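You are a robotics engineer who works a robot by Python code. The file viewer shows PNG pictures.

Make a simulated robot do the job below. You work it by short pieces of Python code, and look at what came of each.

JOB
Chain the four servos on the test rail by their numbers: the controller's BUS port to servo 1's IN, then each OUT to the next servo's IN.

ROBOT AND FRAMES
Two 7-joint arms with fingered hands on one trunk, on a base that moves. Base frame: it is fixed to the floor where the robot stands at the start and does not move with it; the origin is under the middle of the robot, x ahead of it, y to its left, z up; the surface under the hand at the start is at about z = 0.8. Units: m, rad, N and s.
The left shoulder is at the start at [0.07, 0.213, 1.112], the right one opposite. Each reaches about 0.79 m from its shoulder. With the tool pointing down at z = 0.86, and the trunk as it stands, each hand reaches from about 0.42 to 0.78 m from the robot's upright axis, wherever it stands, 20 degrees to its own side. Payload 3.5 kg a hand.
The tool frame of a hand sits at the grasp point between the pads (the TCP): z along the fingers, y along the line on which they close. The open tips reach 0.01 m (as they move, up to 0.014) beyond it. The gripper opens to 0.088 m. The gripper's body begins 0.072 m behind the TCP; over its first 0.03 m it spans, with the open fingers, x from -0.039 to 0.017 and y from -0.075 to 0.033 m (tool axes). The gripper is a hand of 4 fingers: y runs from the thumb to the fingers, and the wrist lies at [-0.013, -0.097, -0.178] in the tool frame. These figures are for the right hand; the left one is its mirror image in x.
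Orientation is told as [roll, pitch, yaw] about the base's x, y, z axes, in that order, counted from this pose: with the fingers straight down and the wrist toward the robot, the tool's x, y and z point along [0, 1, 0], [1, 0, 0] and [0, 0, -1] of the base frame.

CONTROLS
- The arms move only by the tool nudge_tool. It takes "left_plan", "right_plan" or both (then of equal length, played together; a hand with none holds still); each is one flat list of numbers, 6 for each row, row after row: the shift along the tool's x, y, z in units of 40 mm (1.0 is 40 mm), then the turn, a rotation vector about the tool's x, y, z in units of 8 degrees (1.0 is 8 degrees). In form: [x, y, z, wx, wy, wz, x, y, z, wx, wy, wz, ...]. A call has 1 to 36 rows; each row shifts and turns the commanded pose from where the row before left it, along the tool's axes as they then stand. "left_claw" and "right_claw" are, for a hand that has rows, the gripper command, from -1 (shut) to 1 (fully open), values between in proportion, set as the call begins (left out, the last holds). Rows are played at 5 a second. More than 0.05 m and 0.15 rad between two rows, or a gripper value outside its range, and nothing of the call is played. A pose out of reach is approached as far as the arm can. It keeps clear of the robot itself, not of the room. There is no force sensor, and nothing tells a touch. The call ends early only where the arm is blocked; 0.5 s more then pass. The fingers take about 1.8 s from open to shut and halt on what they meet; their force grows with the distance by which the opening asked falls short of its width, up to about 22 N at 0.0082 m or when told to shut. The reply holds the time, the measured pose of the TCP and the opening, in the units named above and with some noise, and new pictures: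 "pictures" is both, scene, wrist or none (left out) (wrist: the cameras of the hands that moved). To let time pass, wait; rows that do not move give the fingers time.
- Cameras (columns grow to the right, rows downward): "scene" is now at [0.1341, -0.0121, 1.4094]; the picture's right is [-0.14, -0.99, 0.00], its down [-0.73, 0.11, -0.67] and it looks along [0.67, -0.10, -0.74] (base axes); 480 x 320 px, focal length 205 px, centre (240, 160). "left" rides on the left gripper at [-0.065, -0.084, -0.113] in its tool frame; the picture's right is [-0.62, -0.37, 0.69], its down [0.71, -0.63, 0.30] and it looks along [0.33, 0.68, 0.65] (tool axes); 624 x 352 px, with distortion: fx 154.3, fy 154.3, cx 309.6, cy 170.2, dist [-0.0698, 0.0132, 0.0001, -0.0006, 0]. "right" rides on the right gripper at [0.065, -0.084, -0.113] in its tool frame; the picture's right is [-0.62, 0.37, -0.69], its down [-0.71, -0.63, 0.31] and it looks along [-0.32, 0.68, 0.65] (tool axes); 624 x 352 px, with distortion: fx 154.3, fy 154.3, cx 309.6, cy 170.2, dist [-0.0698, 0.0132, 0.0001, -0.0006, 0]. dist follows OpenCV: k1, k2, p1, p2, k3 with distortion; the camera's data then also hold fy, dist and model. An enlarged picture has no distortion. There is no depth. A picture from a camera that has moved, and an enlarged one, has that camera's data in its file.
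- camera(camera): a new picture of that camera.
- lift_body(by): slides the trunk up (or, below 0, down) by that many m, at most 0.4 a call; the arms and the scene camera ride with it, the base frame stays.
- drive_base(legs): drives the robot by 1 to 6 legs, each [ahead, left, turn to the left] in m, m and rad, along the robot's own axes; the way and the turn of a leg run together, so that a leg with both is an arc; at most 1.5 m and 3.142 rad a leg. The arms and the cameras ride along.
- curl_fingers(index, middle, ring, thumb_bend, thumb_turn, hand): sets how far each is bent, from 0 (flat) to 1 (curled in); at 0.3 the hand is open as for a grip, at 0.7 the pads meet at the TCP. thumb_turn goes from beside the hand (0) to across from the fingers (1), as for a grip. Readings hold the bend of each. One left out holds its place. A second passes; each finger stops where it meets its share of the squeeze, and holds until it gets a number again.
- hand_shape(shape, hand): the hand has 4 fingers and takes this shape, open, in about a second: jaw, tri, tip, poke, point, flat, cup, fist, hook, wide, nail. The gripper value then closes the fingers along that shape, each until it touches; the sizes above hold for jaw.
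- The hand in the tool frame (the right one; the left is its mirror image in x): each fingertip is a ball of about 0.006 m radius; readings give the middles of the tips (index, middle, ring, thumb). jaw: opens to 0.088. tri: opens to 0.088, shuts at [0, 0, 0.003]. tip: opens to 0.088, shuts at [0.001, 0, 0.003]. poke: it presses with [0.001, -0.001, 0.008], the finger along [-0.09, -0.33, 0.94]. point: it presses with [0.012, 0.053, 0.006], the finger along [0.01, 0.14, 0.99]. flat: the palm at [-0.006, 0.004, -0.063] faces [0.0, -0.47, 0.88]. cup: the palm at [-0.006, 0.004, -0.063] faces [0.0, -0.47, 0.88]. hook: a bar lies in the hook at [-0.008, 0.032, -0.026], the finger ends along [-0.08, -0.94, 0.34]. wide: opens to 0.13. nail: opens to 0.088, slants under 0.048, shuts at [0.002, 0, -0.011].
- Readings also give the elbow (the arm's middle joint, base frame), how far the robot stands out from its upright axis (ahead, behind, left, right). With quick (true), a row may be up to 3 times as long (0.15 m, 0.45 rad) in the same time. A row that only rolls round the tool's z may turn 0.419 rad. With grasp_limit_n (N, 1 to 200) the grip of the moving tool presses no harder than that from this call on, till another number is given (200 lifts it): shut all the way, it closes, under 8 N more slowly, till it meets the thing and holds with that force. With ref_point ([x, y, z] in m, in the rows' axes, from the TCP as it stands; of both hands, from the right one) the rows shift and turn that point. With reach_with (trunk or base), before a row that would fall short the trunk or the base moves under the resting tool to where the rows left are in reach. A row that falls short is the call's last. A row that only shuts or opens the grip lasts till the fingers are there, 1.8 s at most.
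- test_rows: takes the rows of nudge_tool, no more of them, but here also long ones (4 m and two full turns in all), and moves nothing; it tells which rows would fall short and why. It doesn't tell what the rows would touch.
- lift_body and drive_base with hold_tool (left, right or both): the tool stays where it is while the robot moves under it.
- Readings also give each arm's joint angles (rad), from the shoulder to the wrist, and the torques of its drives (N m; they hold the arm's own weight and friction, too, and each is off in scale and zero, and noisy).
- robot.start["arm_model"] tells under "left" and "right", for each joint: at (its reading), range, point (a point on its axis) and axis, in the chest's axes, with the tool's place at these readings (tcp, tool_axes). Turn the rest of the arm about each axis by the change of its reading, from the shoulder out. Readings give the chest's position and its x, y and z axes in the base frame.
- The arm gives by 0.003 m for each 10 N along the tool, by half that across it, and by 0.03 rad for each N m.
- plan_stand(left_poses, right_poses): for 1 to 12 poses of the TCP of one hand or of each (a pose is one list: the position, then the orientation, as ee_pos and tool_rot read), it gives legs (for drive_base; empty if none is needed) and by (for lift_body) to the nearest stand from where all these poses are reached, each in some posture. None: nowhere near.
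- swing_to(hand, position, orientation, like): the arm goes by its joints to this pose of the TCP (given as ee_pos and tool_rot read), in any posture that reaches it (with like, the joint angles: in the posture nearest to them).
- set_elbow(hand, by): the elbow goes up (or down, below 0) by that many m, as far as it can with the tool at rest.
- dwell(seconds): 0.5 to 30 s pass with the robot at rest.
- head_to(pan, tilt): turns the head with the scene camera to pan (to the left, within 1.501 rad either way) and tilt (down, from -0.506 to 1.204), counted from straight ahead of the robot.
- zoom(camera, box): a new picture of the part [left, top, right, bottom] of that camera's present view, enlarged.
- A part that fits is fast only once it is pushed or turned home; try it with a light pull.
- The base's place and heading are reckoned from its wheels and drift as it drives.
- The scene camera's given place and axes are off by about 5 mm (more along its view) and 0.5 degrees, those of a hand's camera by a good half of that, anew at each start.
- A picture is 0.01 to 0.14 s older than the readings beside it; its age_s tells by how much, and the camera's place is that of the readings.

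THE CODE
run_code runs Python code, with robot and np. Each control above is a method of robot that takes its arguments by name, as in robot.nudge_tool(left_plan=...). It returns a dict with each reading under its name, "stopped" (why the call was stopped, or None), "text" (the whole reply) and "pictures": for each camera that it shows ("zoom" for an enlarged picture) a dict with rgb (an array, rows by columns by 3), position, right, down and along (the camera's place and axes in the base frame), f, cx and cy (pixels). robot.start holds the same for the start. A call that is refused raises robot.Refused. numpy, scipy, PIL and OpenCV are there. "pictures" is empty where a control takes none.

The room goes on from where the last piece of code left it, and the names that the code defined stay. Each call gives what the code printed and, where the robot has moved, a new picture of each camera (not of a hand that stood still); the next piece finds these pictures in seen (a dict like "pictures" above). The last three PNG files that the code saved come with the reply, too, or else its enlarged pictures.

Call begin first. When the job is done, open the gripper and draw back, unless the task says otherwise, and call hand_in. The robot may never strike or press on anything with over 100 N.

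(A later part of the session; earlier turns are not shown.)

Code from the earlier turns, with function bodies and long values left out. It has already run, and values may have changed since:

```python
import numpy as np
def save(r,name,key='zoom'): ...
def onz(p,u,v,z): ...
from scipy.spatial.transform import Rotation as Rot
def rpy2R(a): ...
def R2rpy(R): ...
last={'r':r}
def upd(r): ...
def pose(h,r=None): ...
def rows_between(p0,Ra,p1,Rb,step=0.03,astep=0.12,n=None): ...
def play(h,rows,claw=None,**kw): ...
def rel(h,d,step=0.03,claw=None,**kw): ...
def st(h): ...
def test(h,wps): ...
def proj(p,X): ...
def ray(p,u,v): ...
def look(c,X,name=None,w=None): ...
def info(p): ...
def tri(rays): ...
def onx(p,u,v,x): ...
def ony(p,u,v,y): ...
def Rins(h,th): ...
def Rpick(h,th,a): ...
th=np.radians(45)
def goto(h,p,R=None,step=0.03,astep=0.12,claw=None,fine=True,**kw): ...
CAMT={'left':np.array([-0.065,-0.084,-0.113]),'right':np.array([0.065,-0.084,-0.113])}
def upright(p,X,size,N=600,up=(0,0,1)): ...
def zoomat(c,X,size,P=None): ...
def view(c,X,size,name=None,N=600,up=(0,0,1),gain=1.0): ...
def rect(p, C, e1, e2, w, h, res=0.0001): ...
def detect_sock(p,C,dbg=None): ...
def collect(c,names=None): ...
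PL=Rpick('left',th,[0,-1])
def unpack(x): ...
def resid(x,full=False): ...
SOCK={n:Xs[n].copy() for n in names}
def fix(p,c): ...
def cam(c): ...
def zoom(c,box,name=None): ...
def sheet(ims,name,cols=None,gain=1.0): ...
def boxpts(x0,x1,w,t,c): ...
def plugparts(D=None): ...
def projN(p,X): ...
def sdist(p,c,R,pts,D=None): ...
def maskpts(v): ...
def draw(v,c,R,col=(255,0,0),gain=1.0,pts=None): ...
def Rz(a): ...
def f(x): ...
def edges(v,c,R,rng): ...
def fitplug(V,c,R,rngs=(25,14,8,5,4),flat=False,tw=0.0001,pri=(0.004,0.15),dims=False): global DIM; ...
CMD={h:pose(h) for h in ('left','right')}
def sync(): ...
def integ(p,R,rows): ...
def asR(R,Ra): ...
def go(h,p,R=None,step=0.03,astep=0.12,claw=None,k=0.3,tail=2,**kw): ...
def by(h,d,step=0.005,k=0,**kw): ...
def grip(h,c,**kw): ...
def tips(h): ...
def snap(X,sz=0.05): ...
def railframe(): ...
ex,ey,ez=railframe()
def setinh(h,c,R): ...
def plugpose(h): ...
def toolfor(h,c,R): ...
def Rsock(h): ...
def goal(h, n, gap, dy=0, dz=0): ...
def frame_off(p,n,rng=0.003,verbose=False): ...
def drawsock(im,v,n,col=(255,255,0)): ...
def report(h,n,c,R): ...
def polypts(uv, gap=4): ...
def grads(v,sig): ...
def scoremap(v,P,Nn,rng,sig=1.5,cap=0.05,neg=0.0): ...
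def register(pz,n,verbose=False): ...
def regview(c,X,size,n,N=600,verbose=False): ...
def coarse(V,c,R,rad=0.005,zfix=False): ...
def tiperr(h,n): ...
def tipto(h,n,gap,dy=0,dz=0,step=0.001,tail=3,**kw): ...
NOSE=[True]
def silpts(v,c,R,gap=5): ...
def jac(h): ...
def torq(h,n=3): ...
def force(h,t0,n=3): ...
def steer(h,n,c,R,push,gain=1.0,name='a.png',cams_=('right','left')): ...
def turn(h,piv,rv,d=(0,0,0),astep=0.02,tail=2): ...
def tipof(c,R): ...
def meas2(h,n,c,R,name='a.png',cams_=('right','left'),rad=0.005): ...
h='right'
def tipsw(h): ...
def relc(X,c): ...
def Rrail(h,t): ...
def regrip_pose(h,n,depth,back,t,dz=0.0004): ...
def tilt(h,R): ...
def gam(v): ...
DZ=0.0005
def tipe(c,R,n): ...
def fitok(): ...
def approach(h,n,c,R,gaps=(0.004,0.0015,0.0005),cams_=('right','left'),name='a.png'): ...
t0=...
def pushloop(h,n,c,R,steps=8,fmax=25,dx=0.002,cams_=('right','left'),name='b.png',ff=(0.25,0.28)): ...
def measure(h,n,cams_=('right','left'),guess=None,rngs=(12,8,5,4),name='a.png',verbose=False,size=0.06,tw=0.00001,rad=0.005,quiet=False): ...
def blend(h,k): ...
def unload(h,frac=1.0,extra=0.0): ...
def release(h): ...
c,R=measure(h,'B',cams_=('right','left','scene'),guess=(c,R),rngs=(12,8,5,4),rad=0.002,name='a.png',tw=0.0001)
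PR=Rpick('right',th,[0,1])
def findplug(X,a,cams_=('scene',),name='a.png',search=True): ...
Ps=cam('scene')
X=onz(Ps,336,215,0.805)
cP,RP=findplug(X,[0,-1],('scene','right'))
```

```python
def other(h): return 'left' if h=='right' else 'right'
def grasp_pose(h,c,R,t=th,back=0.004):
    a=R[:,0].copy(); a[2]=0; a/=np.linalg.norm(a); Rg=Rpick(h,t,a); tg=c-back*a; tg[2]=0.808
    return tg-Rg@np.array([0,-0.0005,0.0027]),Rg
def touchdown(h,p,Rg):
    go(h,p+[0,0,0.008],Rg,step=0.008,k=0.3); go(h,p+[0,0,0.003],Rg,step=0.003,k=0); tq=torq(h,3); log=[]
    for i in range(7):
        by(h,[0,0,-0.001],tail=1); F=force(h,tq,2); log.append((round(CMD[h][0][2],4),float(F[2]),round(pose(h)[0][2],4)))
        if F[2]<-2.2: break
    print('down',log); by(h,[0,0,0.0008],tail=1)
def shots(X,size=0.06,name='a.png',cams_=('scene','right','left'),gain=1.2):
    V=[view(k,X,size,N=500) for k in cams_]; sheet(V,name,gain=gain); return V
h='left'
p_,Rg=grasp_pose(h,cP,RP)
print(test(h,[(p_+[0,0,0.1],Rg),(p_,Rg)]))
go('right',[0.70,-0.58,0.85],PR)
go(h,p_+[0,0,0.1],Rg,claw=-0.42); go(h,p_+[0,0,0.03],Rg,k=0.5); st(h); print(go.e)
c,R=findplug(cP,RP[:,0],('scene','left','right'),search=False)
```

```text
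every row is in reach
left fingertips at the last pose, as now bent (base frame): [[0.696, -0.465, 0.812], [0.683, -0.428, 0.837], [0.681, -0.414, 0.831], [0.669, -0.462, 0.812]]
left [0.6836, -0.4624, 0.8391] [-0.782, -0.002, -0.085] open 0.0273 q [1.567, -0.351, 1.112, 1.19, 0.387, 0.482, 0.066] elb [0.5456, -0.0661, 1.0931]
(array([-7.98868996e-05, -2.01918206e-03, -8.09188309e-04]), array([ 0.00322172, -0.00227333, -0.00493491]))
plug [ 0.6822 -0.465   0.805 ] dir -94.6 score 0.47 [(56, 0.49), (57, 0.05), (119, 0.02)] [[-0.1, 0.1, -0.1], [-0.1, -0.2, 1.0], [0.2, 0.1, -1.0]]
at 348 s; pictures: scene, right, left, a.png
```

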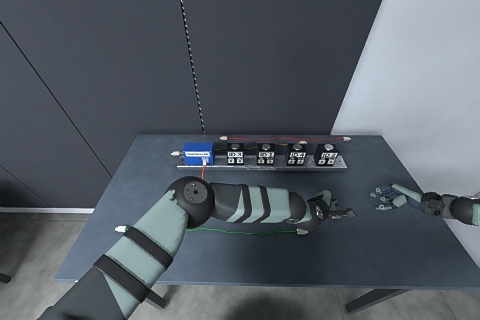

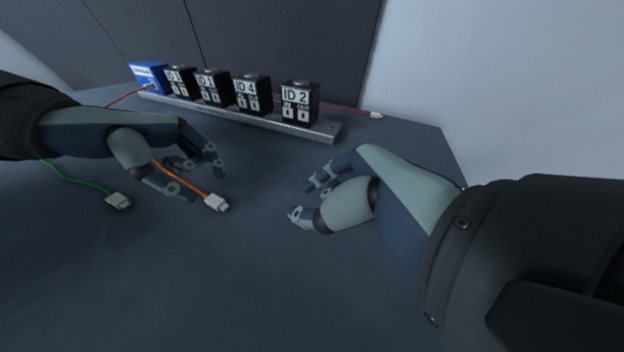

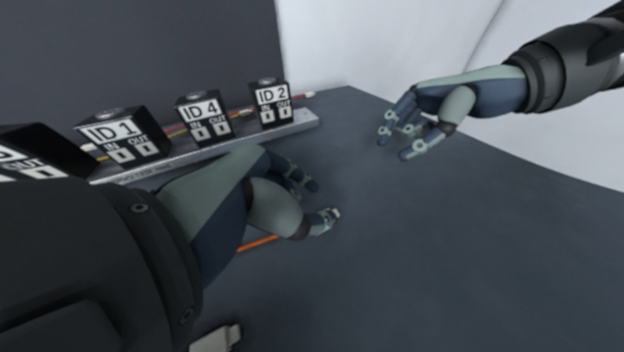

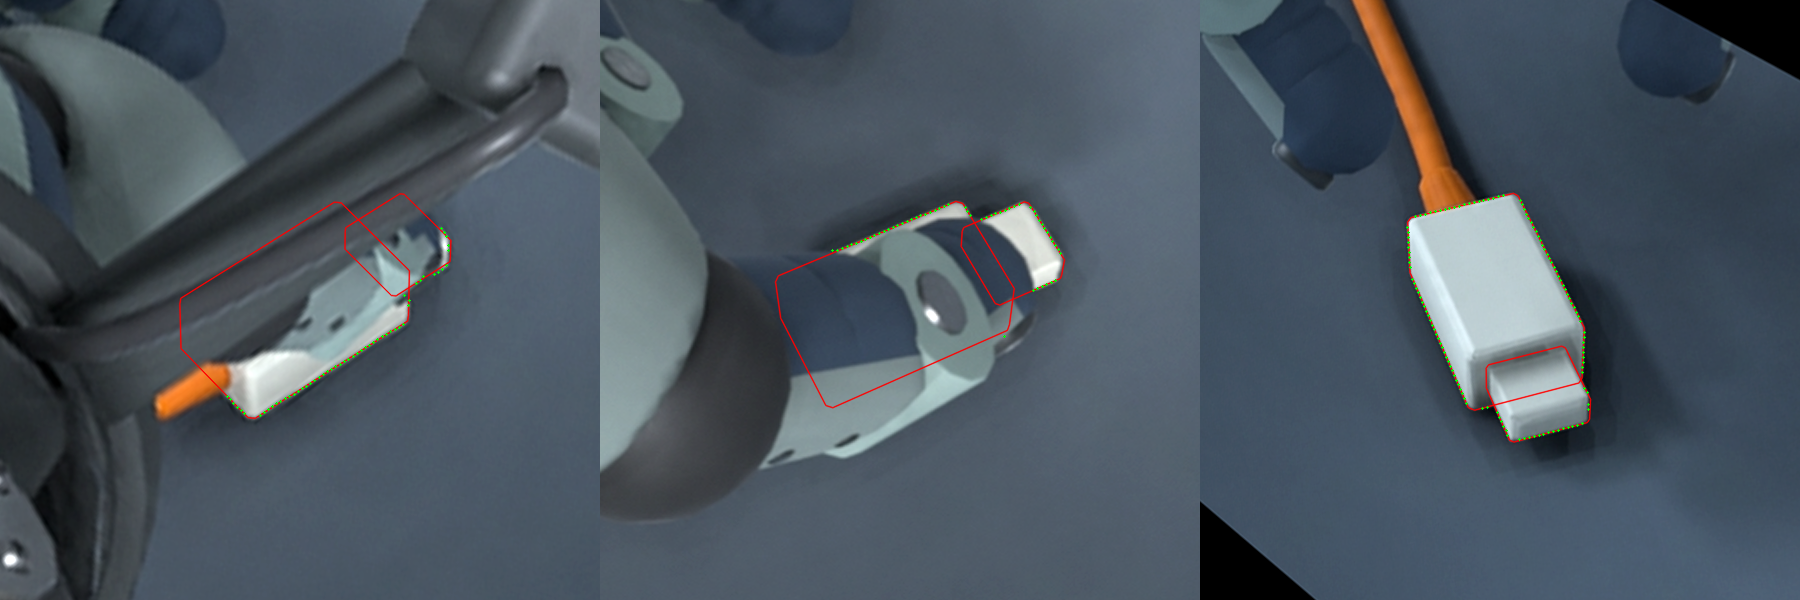

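```python
def pinch_lift(h,c,R,cams_=('right','left'),name='b.png'):
    grip(h,-0.6,grasp_limit_n=6); grip(h,-1,grasp_limit_n=6); play(h,[0.]*24); o1=last['r'][h+'_opening']
    by(h,[0,0,0.004],step=0.001,tail=1); by(h,[0,0,0.012],step=0.002)
    print('opening',o1,last['r'][h+'_opening'],tips(h))
    X=c+[0,0,0.016]; V=[view(k,X,0.06) for k in cams_]; NOSE[0]=True
    c2=coarse(V,X,R,0.005); c2,R2=fitplug(V,c2,R,tw=0.0007,rngs=(16,10,6,4)); sheet(fitplug.ims,name); setinh(h,c2,R2)
    print('held',c2.round(4),'score %.2f'%coarse.s,fitplug.q,'tips in plug frame',[((R2.T@(t-c2))*1000).round(1).tolist() for t in tipsw(h)])
    return c2,R2
cP,RP=c,R
p_,Rg=grasp_pose(h,cP,RP); touchdown(h,p_,Rg)
V=shots(cP,cams_=('left','right'))
c,R=pinch_lift(h,cP,RP)
```

```text
down [(np.float64(0.8119), -0.3, np.float64(0.811)), (np.float64(0.8109), -1.4, np.float64(0.8107)), (np.float64(0.8099), -1.5, np.float64(0.8091)), (np.float64(0.8089), -2.2, np.float64(0.8087)), (np.float64(0.8079), -5.5, np.float64(0.8101))]
opening 0.0155 0.0154 (array([-0.0009,  0.0121,  0.0021]), array([-0.0007, -0.0108,  0.0021]))
held [ 0.6851 -0.4651  0.8191] score 0.49 [(111, 0.44), (109, 0.1)] tips in plug frame [[-3.2, 10.0, 4.6], [-3.6, -12.9, 5.4]]
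at 362 s; pictures: scene, left, a.png, b.png
```

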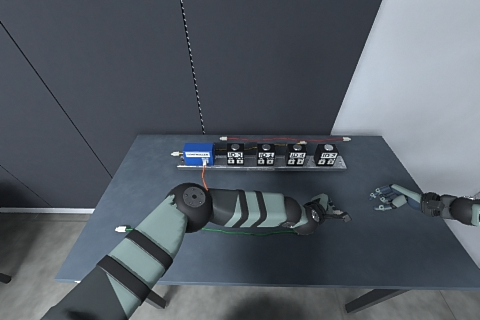

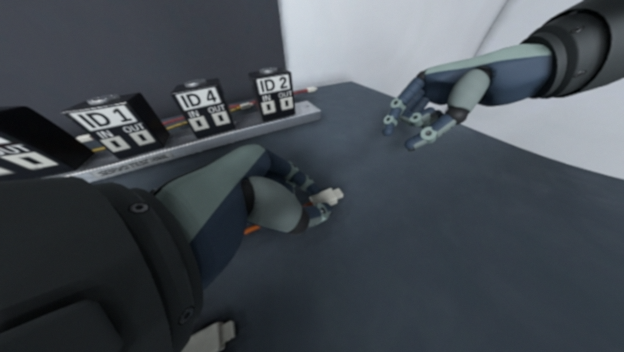

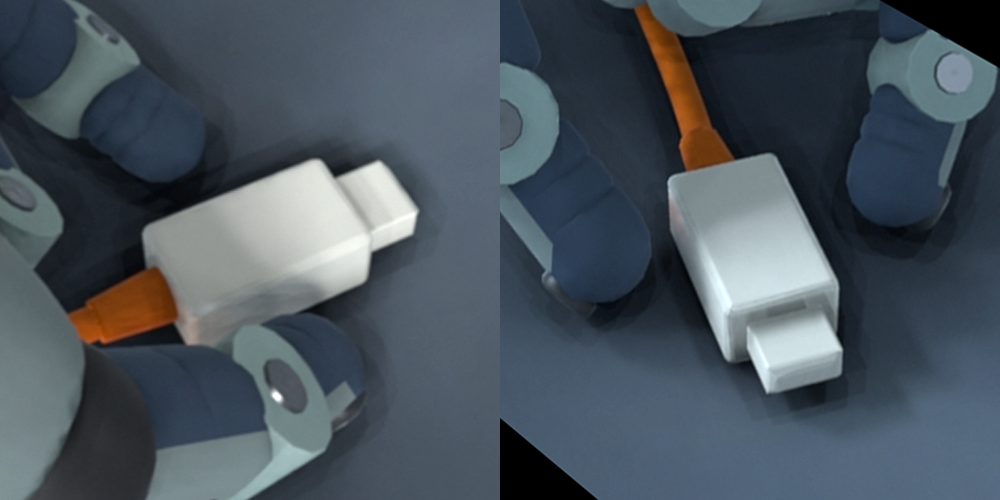

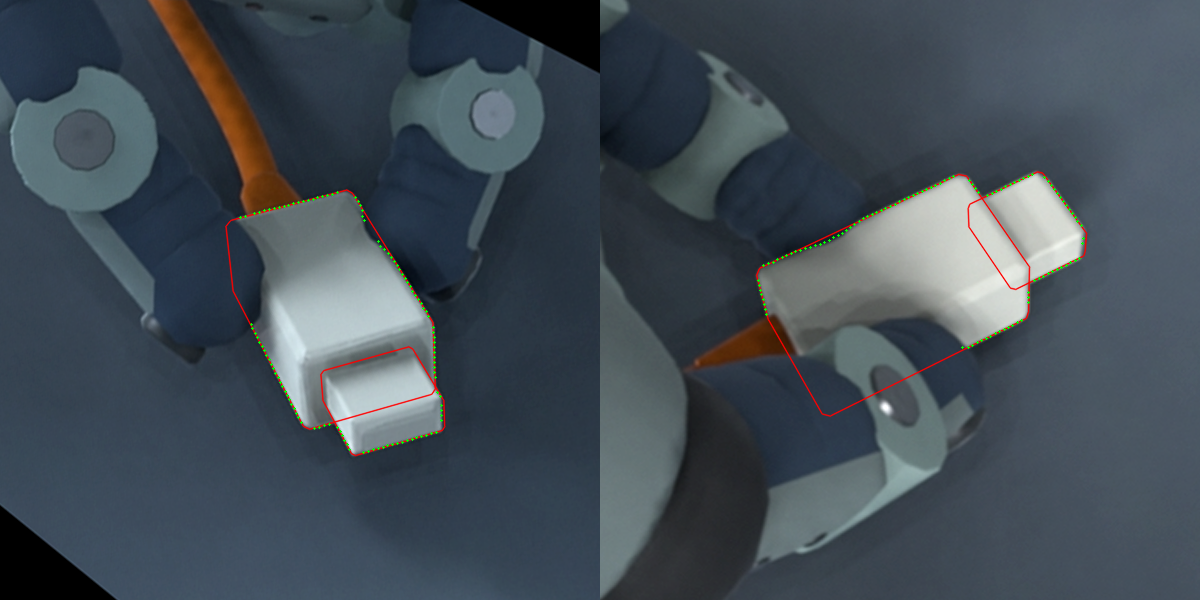

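```python
def firm(h,Fs=(9,13)):
    for F in Fs: grip(h,-1,grasp_limit_n=F); play(h,[0.]*18)
    print('firm',tips(h),last['r'][h+'_opening'])
def inhand(h,cams_=('right','left'),name='b.png',rad=0.004):
    X,R=plugpose(h); V=[view(k,X+R[:,0]*0.004,0.06) for k in cams_]; NOSE[0]=True
    c2=coarse(V,X,R,rad); c2,R2=fitplug(V,c2,R,tw=0.0007,rngs=(16,10,6,4)); sheet(fitplug.ims,name)
    print('moved in hand',((c2-X)*1000).round(1),np.degrees(Rot.from_matrix(R2@R.T).as_rotvec()).round(1),'score %.2f'%coarse.s,fitplug.q); setinh(h,c2,R2)
    return c2,R2
firm(h); c,R=inhand(h)
def observe(o,n,dx=-0.105,dy=0.075,z=0.872):
    sg=1 if o=='left' else -1
    return SOCK[n]*[1,1,0]+ex*dx+ey*sg*dy+ez*z,Rrail(o,th)
p_,R_=goal(h,'1I',0.03)
print(test(h,[([0.70,-0.42,0.87],CMD[h][1]),([0.78,-0.27,0.90],R_),(p_,R_)]))
go(h,[0.695,-0.43,0.87],step=0.012)
go(h,[0.78,-0.27,0.90],R_,step=0.015,astep=0.08); st(h)
go(h,p_-ex*0.015+ez*0.015,R_,step=0.015); go(h,p_,R_,step=0.01); st(h)
po,Ro=observe('right','1I')
go('right',[0.72,-0.50,0.95],PR,claw=-0.9); go('right',po+[-0.02,-0.08,0.07],Ro); go('right',po,Ro)
c,R=measure(h,'1I',rngs=(20,12,8,5,4),rad=0.006,size=0.07)
```

```text
firm (array([0.    , 0.01  , 0.0031]), array([-0.0006, -0.0109,  0.0019])) 0.0131
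moved in hand [-0.7  0.1 -0.1] [ 0.3  2.  -2.3] score 0.51 [(100, 0.38), (98, 0.42)]
every row is in reach
left fingertips at the last pose, as now bent (base frame): [[0.834, -0.233, 0.839], [0.796, -0.197, 0.854], [0.782, -0.201, 0.855], [0.834, -0.232, 0.86]]
left [0.7809, -0.27, 0.8989] [0.795, 1.539, 3.048] open 0.0135 q [1.133, 0.286, 1.937, 1.587, 0.792, 0.534, 1.466] elb [0.5484, 0.1188, 1.0016]
left [0.8345, -0.2306, 0.8477] [1.065, 1.548, -2.968] open 0.0138 q [1.087, 0.314, 1.906, 1.337, 0.632, 0.328, 1.227] elb [0.54, 0.124, 0.9864]
tip gap 28.94 dy 1.51 dz -2.12 mm | roll -10.3 pitch 7.9 yaw 1.7 deg
  q [(94, 0.36), (77, 0.51)] coarse 0.25 reg [1.0, 1.0] off 0.01
at 382 s; pictures: scene, right, left, b.png, a.png
```

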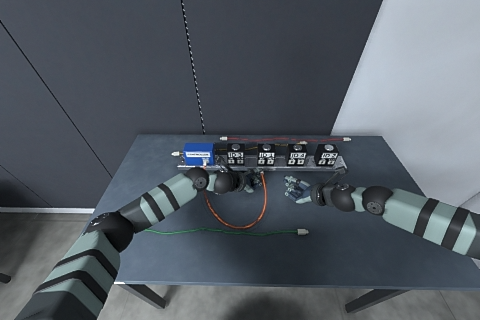

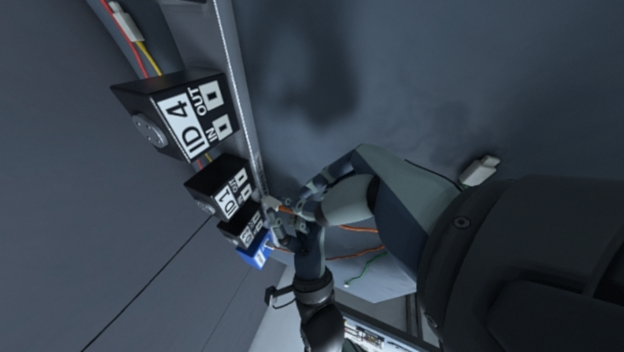

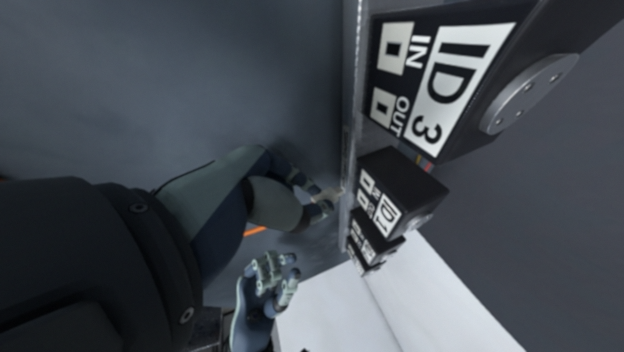

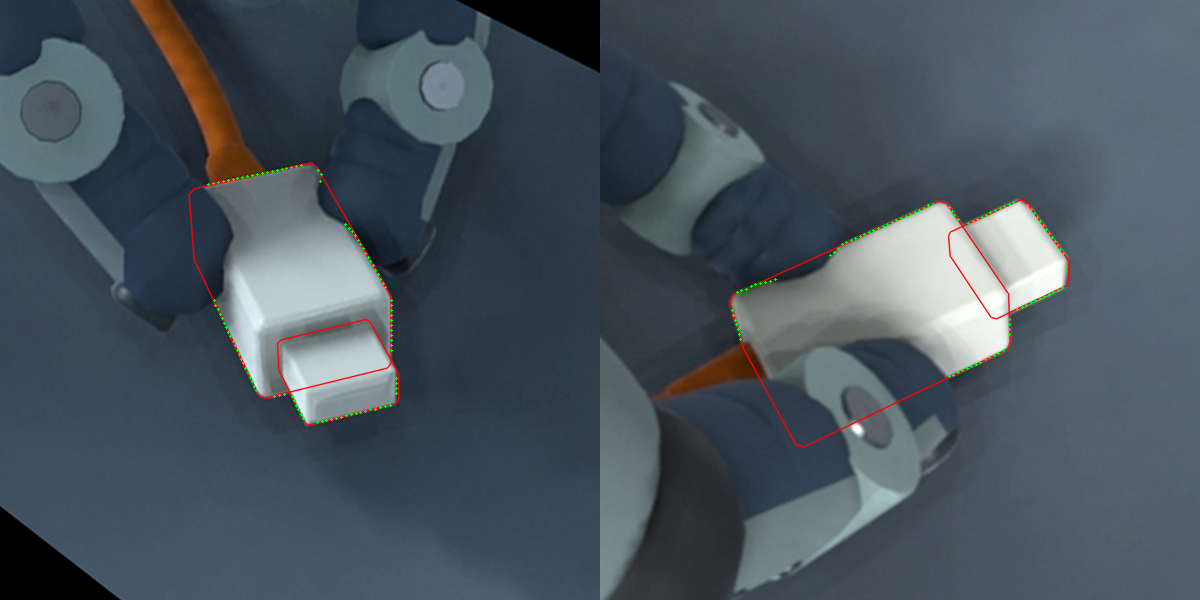

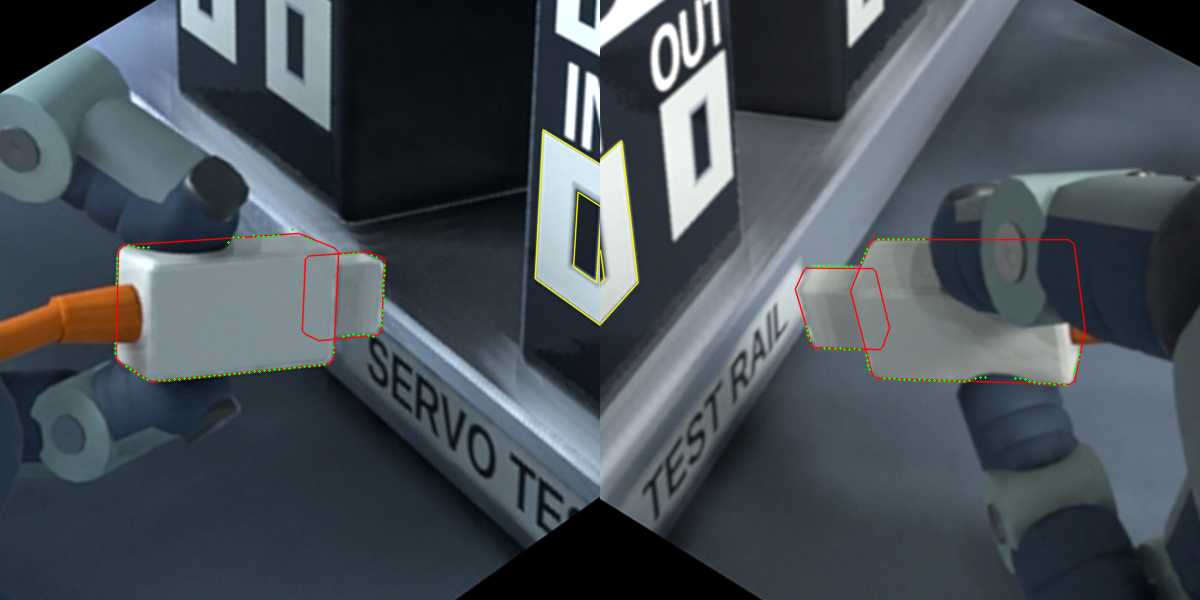

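```python
def lowest(h,p,R):
    s=1 if h=='right' else -1
    pts=np.array([[s*x,0.036,z] for x in (-0.035,0.015) for z in (-0.025,-0.10)]); return (p+pts@R.T)[:,2].min().round(4),(p+R@CAMT[h]).round(3)
print(tips(h),last['r'][h+'_opening'])
setinh(h,c,R); print([((R.T@(t-c))*1000).round(1).tolist() for t in tipsw(h)])
p_,R_=goal(h,'1I',0.012,dz=DZ); print(lowest(h,*CMD[h]),lowest(h,p_,R_))
go(h,*goal(h,'1I',0.02,dz=DZ),step=0.005,astep=0.04,k=0); go(h,p_,R_,step=0.004,k=0,tail=3)
c,R=measure(h,'1I',rngs=(16,10,6,4),rad=0.004); print(tips(h))
```

```text
(array([0.0001, 0.0107, 0.0029]), array([-0.0029, -0.009 ,  0.0016])) 0.0122
[[-3.5, 9.6, 4.5], [-4.3, -10.3, 3.9]]
(np.float64(0.8119), array([ 0.816, -0.102,  0.932])) (np.float64(0.8071), array([ 0.823, -0.119,  0.95 ]))
tip gap 12.21 dy -0.51 dz 3.99 mm | roll 6.9 pitch -9.9 yaw -2.4 deg
  q [(121, 0.46), (97, 0.53)] coarse 0.27 reg [1.0, 1.0] off 0.0
(array([-0.0007,  0.0109,  0.0033]), array([-0.0004, -0.0099,  0.003 ]))
at 385 s; pictures: scene, right, left, a.png
```

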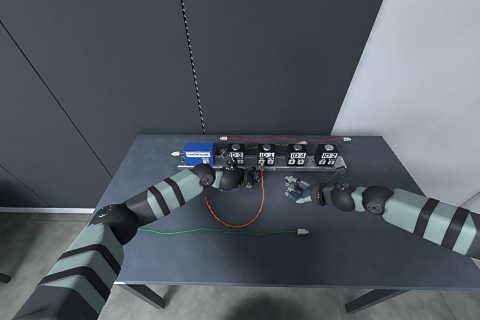

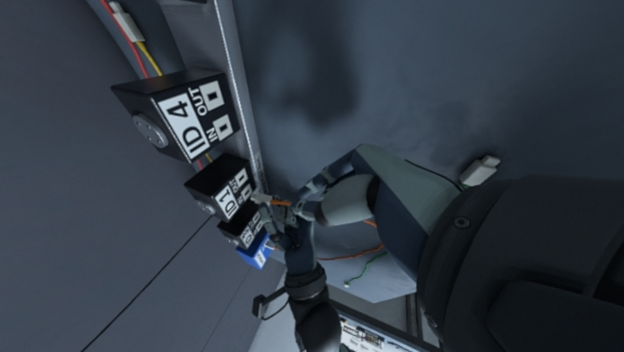

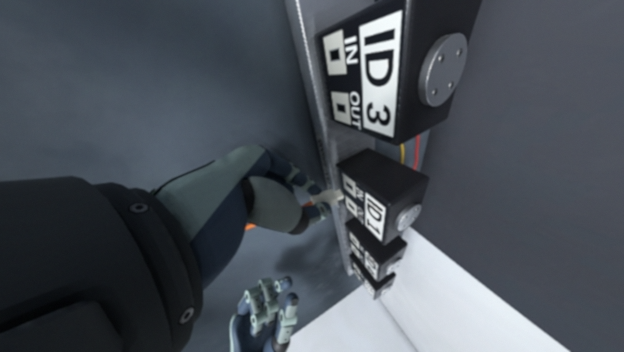

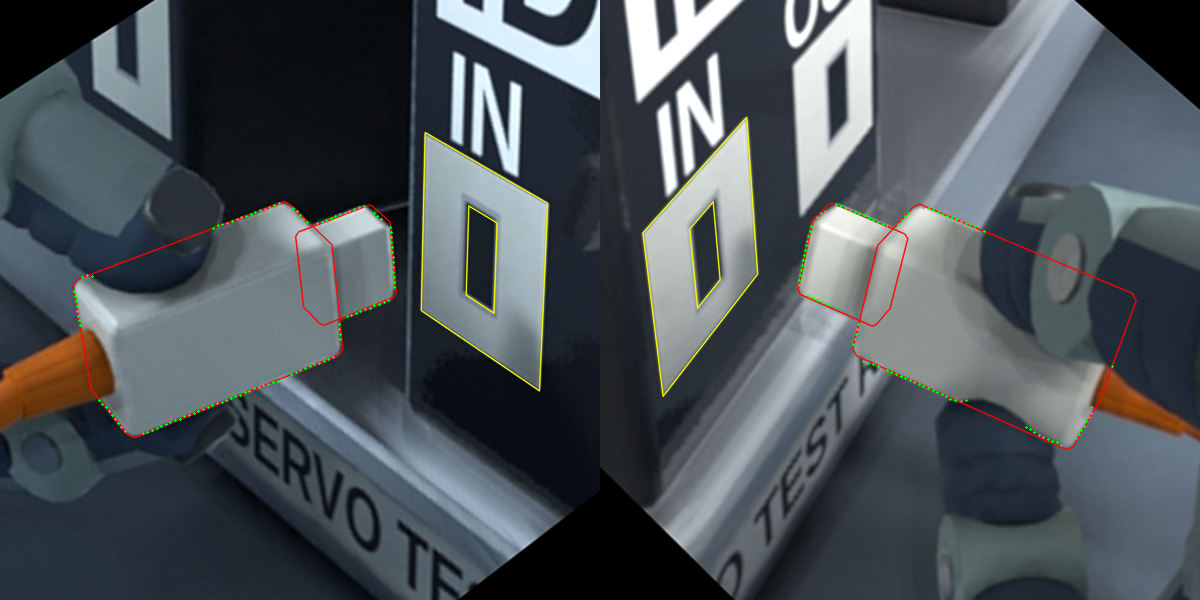

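```python
setinh(h,c,R); p_,R_=goal(h,'1I',0.008,dz=DZ); print(lowest(h,*CMD[h]),lowest(h,p_,R_))
go(h,p_,R_,step=0.003,astep=0.03,k=0,tail=4)
c,R=measure(h,'1I',rngs=(16,10,6,4),rad=0.004); print(tips(h))
if fitok() and tilt(h,R)<6:
    c,R,ok=approach(h,'1I',c,R,name='b.png'); print(ok,tips(h))
```

```text
(np.float64(0.8071), array([ 0.823, -0.119,  0.95 ])) (np.float64(0.8141), array([ 0.839, -0.109,  0.941]))
tip gap 7.14 dy -0.37 dz 1.05 mm | roll 3.1 pitch 1.3 yaw 0.7 deg
  q [(114, 0.11), (80, 0.91)] coarse 0.49 reg [0.87, 0.98] off 0.01
(array([-0.0007,  0.0109,  0.0033]), array([-0.0004, -0.0099,  0.003 ]))
tip gap 4.16 dy 0.22 dz 1.06 mm | roll 0.4 pitch -0.2 yaw -0.2 deg
  q [(115, 0.43), (80, 0.6)] coarse 0.50 reg [0.85, 0.91] off 0.0
tip gap 1.26 dy -0.14 dz 0.21 mm | roll -0.1 pitch -0.1 yaw 0.3 deg
  q [(118, 0.44), (79, 0.54)] coarse 0.54 reg [0.85, 0.83] off 0.0
tip gap 0.36 dy -0.03 dz -0.54 mm | roll 0.4 pitch -0.5 yaw 0.2 deg
  q [(117, 0.44), (77, 0.97)] coarse 0.53 reg [0.85, 0.83] off 0.0
tip gap 0.97 dy 0.17 dz 0.61 mm | roll -0.2 pitch 0.5 yaw 0.4 deg
  q [(118, 0.43), (74, 0.66)] coarse 0.53 reg [0.85, 0.83] off 0.16
True (array([-0.0007,  0.0109,  0.0033]), array([-0.001 , -0.0108,  0.0016]))
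at 392 s; pictures: scene, left, a.png, b.png
```

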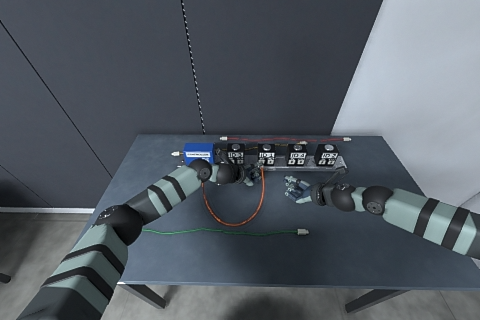

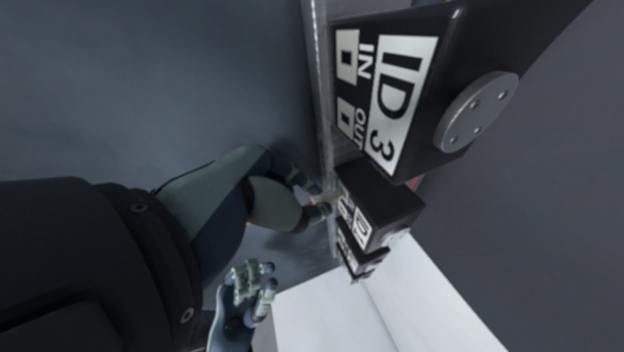

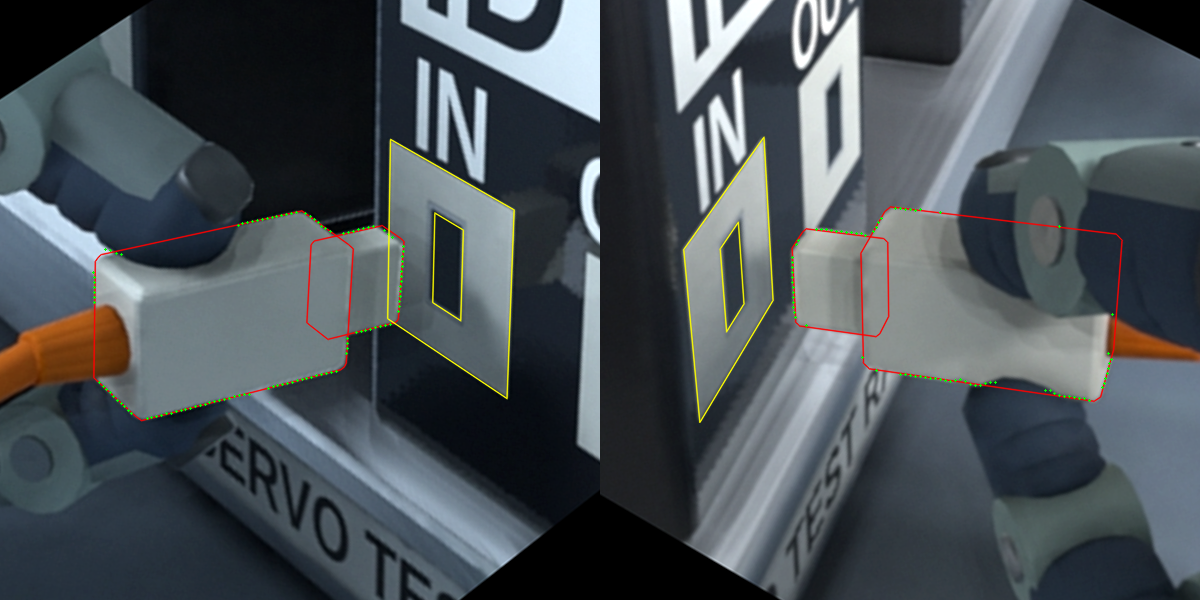

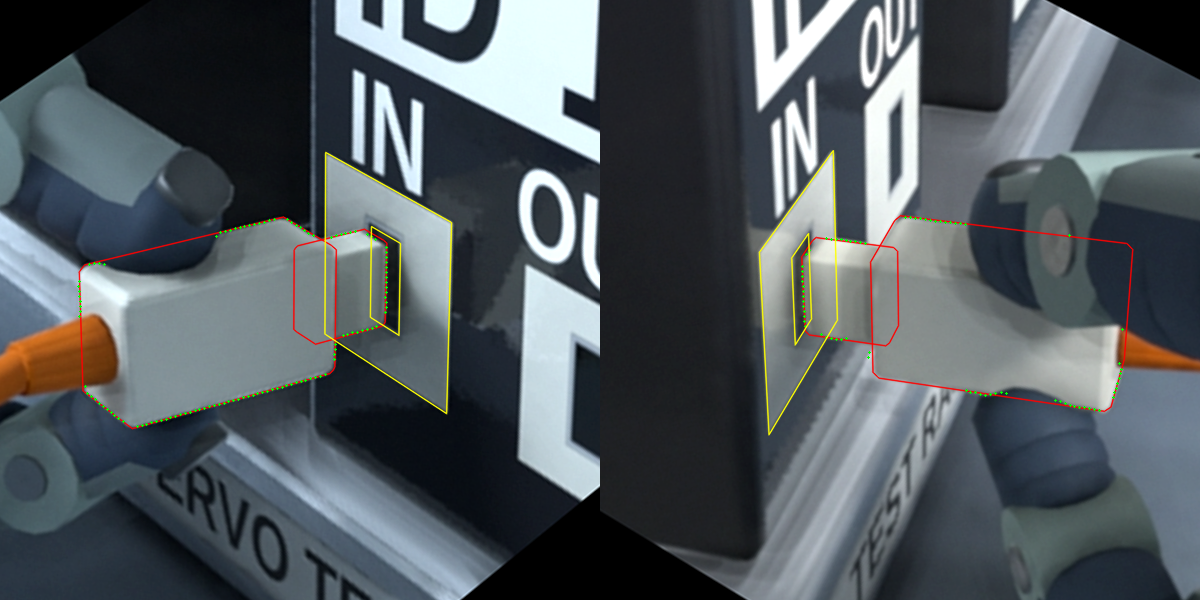

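```python
def enter(h,n,c,R):
    global t0
    setinh(h,c,R); t0=torq(h,3); NOSE[0]=False
    tipto(h,n,-0.003,dz=DZ,step=0.002); print('F',force(h,t0),end=' ')
    return measure(h,n,guess=(c+ex*0.002,R),rngs=(12,8,5,4),rad=0.003,name='a.png',quiet=True)
c,R=enter(h,'1I',c,R); e=tipe(c,R,'1I')
if fitok() and abs(e[1])<0.0005 and abs(e[2]-DZ)<0.0005:
    firm(h,(18,))
    c,R=measure(h,'1I',guess=(c,R),rngs=(12,8,5,4),rad=0.003,name='a.png',quiet=True)
    c,R=pushloop(h,'1I',c,R,steps=8)
```

```text
F [ 4.7 -1.  -0.3] tip gap -0.10 dy 0.17 dz -1.99 mm | roll -3.7 pitch 6.0 yaw 1.2 deg
at 394 s; pictures: scene, a.png
```

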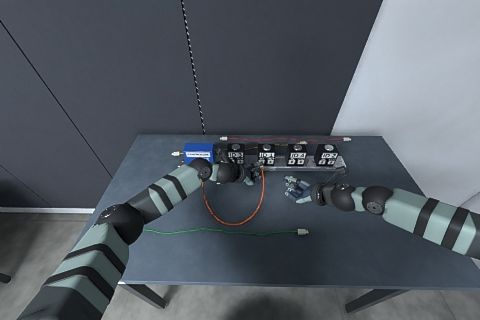

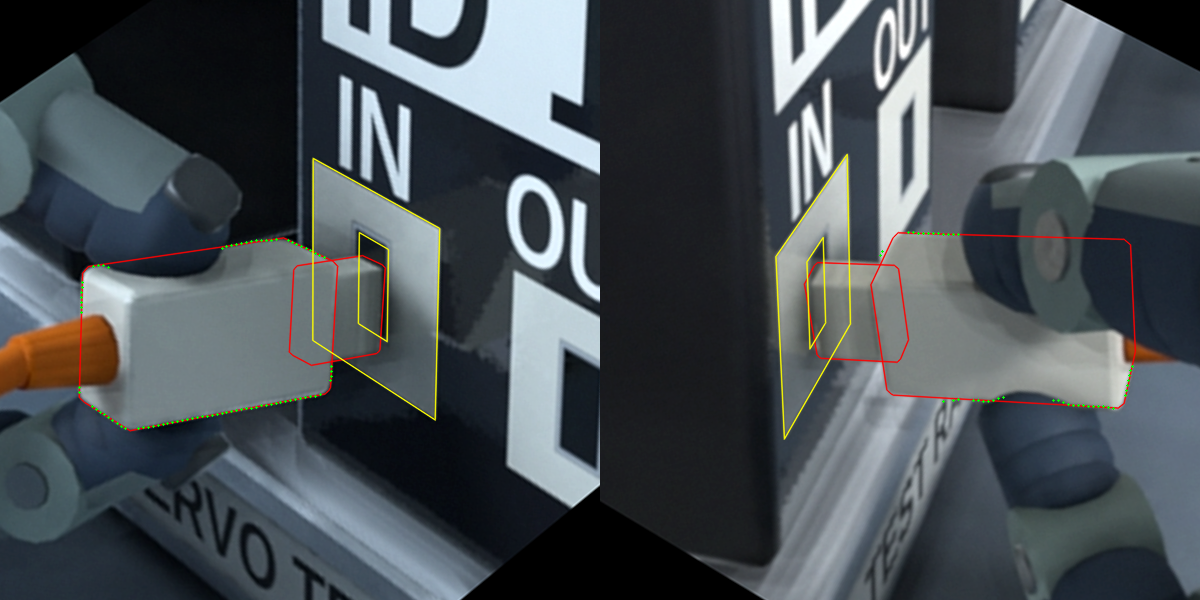

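```python
print(tips(h))
by(h,ex*0.001,tail=1)
for i in range(3):
    by(h,-ez*0.002+ex*0.0005,step=0.001); print('F',force(h,t0),tips(h)[1],end=' ')
    Rn=Rot.from_rotvec(-np.radians(4)*ey+np.radians(3)*ex).as_matrix()@R
    c,R=measure(h,'1I',guess=(c-ez*0.0015,Rn),rngs=(16,10,6,4),rad=0.003,name='a.png',quiet=True)
    if Rot.from_matrix(R@Rsock(h).T).as_rotvec()@ey<np.radians(-5): break
```

```text
(array([-0.0008,  0.0108,  0.003 ]), array([-0.001 , -0.0108,  0.0016]))
F [ 5.8 -0.8 -0.2] [ 0.0012 -0.0106  0.0021] tip gap 0.23 dy -0.26 dz -2.17 mm | roll 1.6 pitch -0.3 yaw 0.7 deg
F [ 5.4 -0.5 -1. ] [ 0.0012 -0.0106  0.0021] tip gap 0.18 dy -0.10 dz -2.29 mm | roll 1.2 pitch -1.3 yaw 0.9 deg
F [ 6.9 -0.3 -1.3] [ 0.0008 -0.0088  0.002 ] tip gap 0.68 dy -0.11 dz -2.40 mm | roll 1.1 pitch -7.6 yaw 0.5 deg
at 400 s; pictures: scene, right, left, a.png
```

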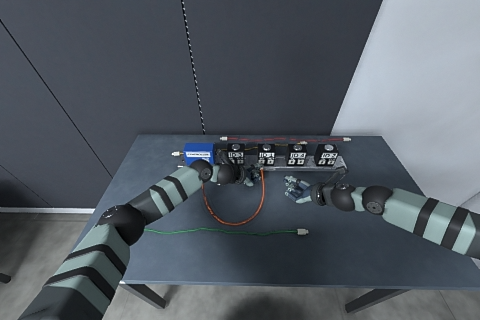

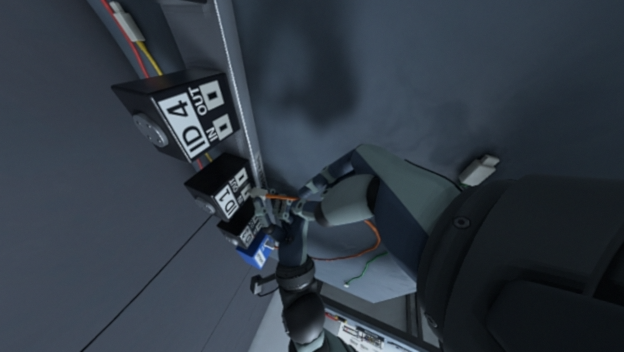

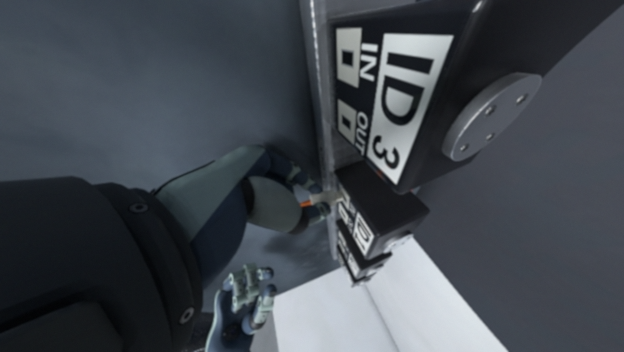

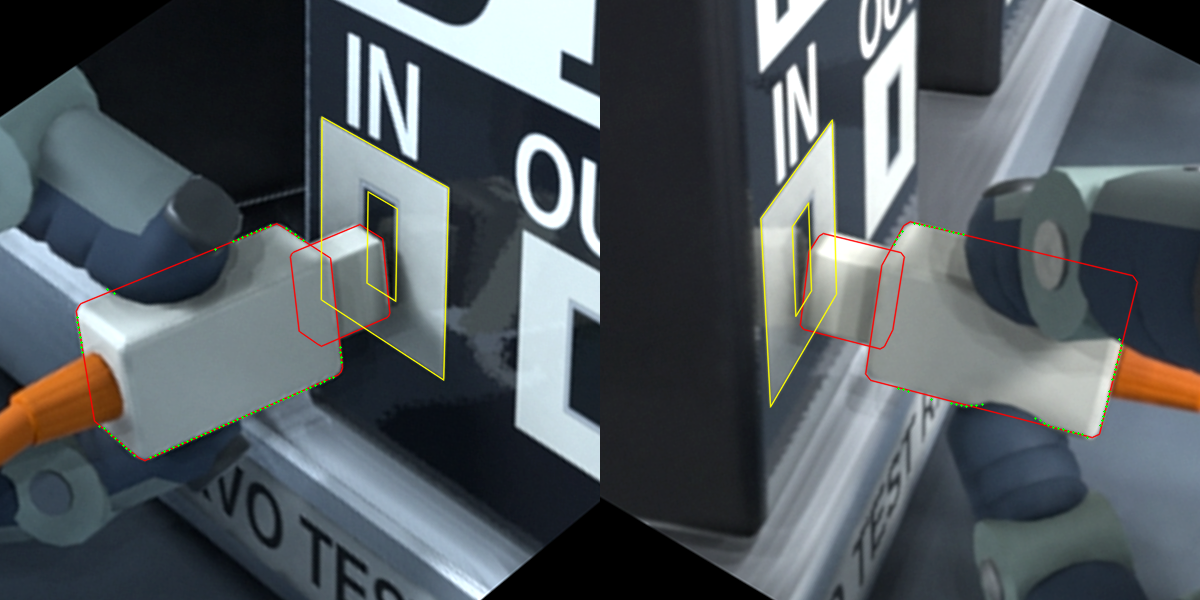

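```python
firm(h,(20,))
by(h,-ex*0.009+ez*0.003,step=0.003,tail=3); NOSE[0]=True
c,R=measure(h,'1I',guess=(c-ex*0.005+ez*0.002,R),rngs=(16,10,6,4),rad=0.005,name='a.png',quiet=True); print(tips(h))
for i in range(2):
    upd(robot.dwell(seconds=3))
    c,R=measure(h,'1I',guess=(c,R),rngs=(16,10,6,4),rad=0.004,name='b.png',quiet=True); print(tips(h))
```

```text
firm (array([0.    , 0.0114, 0.0025]), array([-0.0021, -0.0088,  0.0016])) 0.0118
tip gap 0.67 dy -5.44 dz -3.25 mm | roll -16.3 pitch 3.7 yaw -11.6 deg
(array([0.    , 0.0114, 0.0025]), array([-0.0042, -0.0091,  0.0006]))
tip gap 3.40 dy 1.40 dz -4.18 mm | roll -2.4 pitch 4.4 yaw 1.9 deg
(array([-0.0012,  0.011 ,  0.0032]), array([-0.0022, -0.0099,  0.0023]))
tip gap 1.75 dy 3.23 dz -2.22 mm | roll 9.4 pitch 2.3 yaw 8.2 deg
  q [(68, 2.49), (60, 2.02)] coarse 0.19 reg [0.86, 0.99] off 0.0
(array([-0.0029,  0.0113,  0.0038]), array([ 0.0019, -0.0087,  0.0005]))
at 409 s; pictures: scene, right, left, a.png, b.png
```

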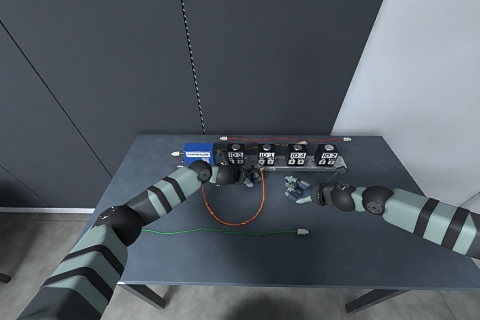

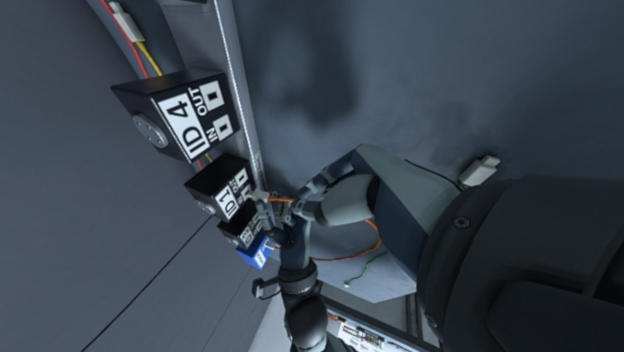

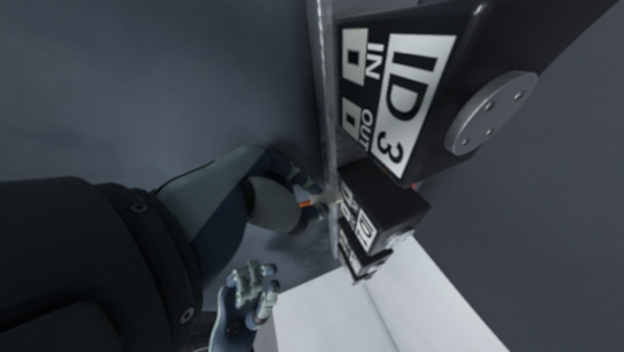

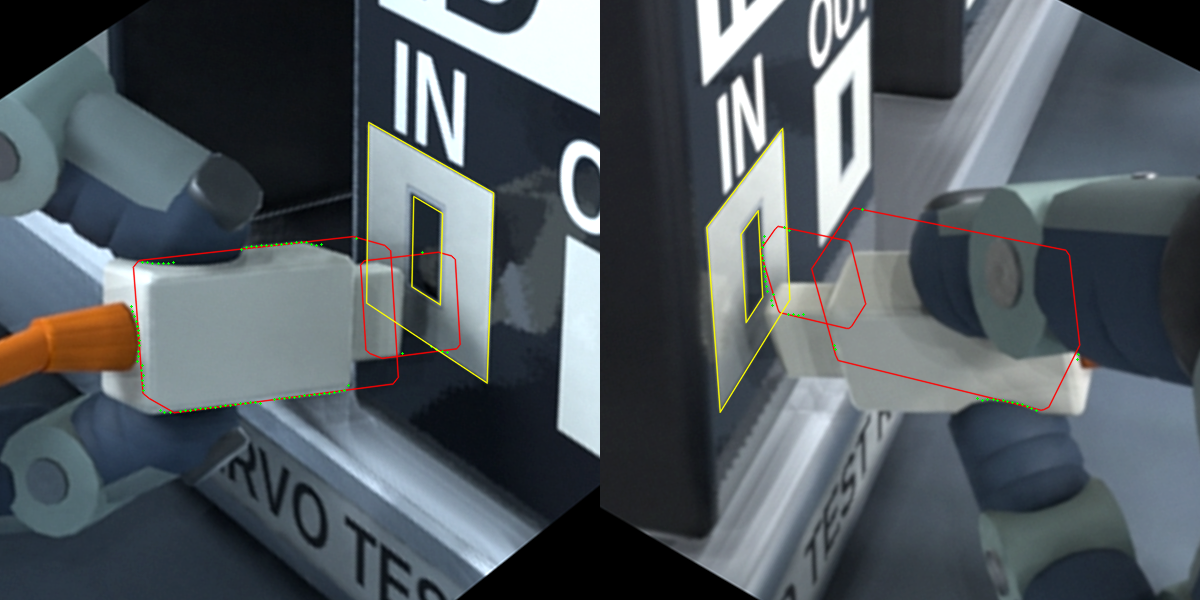

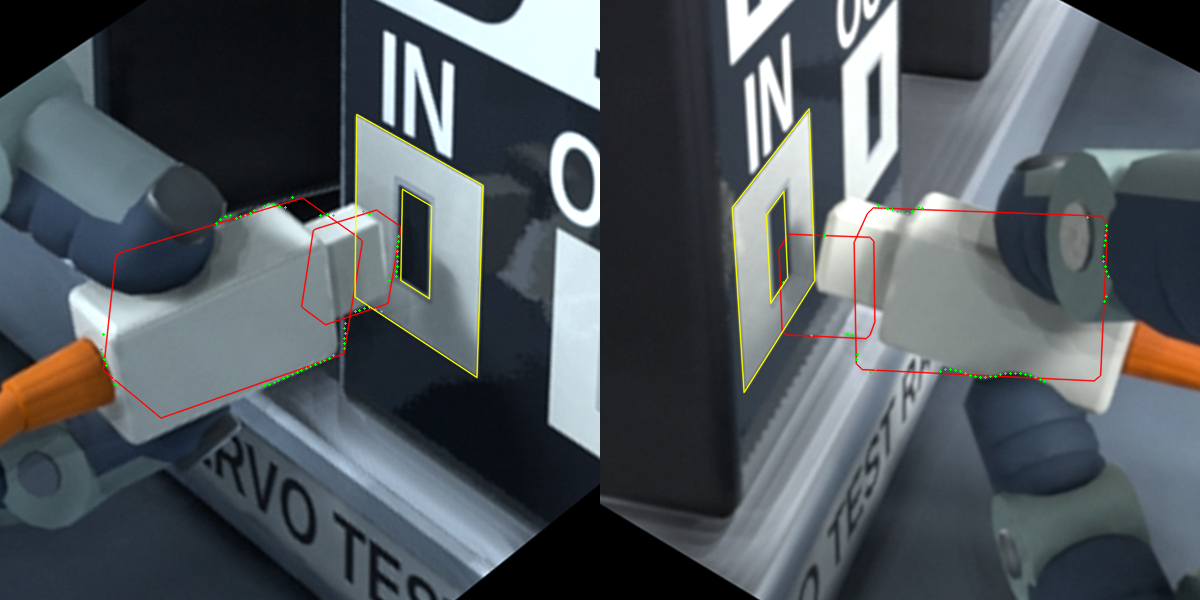

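```python
by(h,-ex*0.005+ez*0.002,step=0.003,claw=-1,grasp_limit_n=7)
ims=[]
X=SOCK['1I']-ex*0.028
for i in range(8):
    r=play(h,[0.]*30); print(r['clock'],tips(h),r[h+'_opening'],r[h+'_bend']); ims.append(view('right',X,0.06,N=300))
sheet(ims,'a.png',cols=4,gain=1.3)
```

```text
411.8 (array([-0.0005,  0.0108,  0.0028]), array([-0.0013, -0.0113,  0.002 ])) 0.0135 [0.65, 1.0, 1.0, 0.65, 1.0]
412.9 (array([-0.0005,  0.0108,  0.0028]), array([-0.0013, -0.0113,  0.002 ])) 0.0135 [0.65, 1.0, 1.0, 0.65, 1.0]
414.0 (array([-0.0005,  0.0108,  0.0028]), array([-0.0013, -0.0113,  0.002 ])) 0.0135 [0.65, 1.0, 1.0, 0.65, 1.0]
415.1 (array([-0.0005,  0.0108,  0.0028]), array([-0.0013, -0.0113,  0.002 ])) 0.0135 [0.65, 1.0, 1.0, 0.65, 1.0]
416.2 (array([-0.0005,  0.0108,  0.0028]), array([-0.0001, -0.0111,  0.002 ])) 0.0134 [0.65, 1.0, 1.0, 0.65, 1.0]
417.5 (array([-0.0005,  0.0108,  0.0028]), array([ 0.0009, -0.0112,  0.0025])) 0.0133 [0.65, 1.0, 1.0, 0.65, 1.0]
418.6 (array([-0.0005,  0.0108,  0.0028]), array([ 0.0009, -0.0112,  0.0025])) 0.0133 [0.65, 1.0, 1.0, 0.65, 1.0]
419.7 (array([0.0006, 0.0113, 0.0031]), array([-0.0004, -0.01  ,  0.0014])) 0.0106 [0.64, 1.0, 1.0, 0.66, 1.0]
at 420 s; pictures: scene, left, a.png
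```

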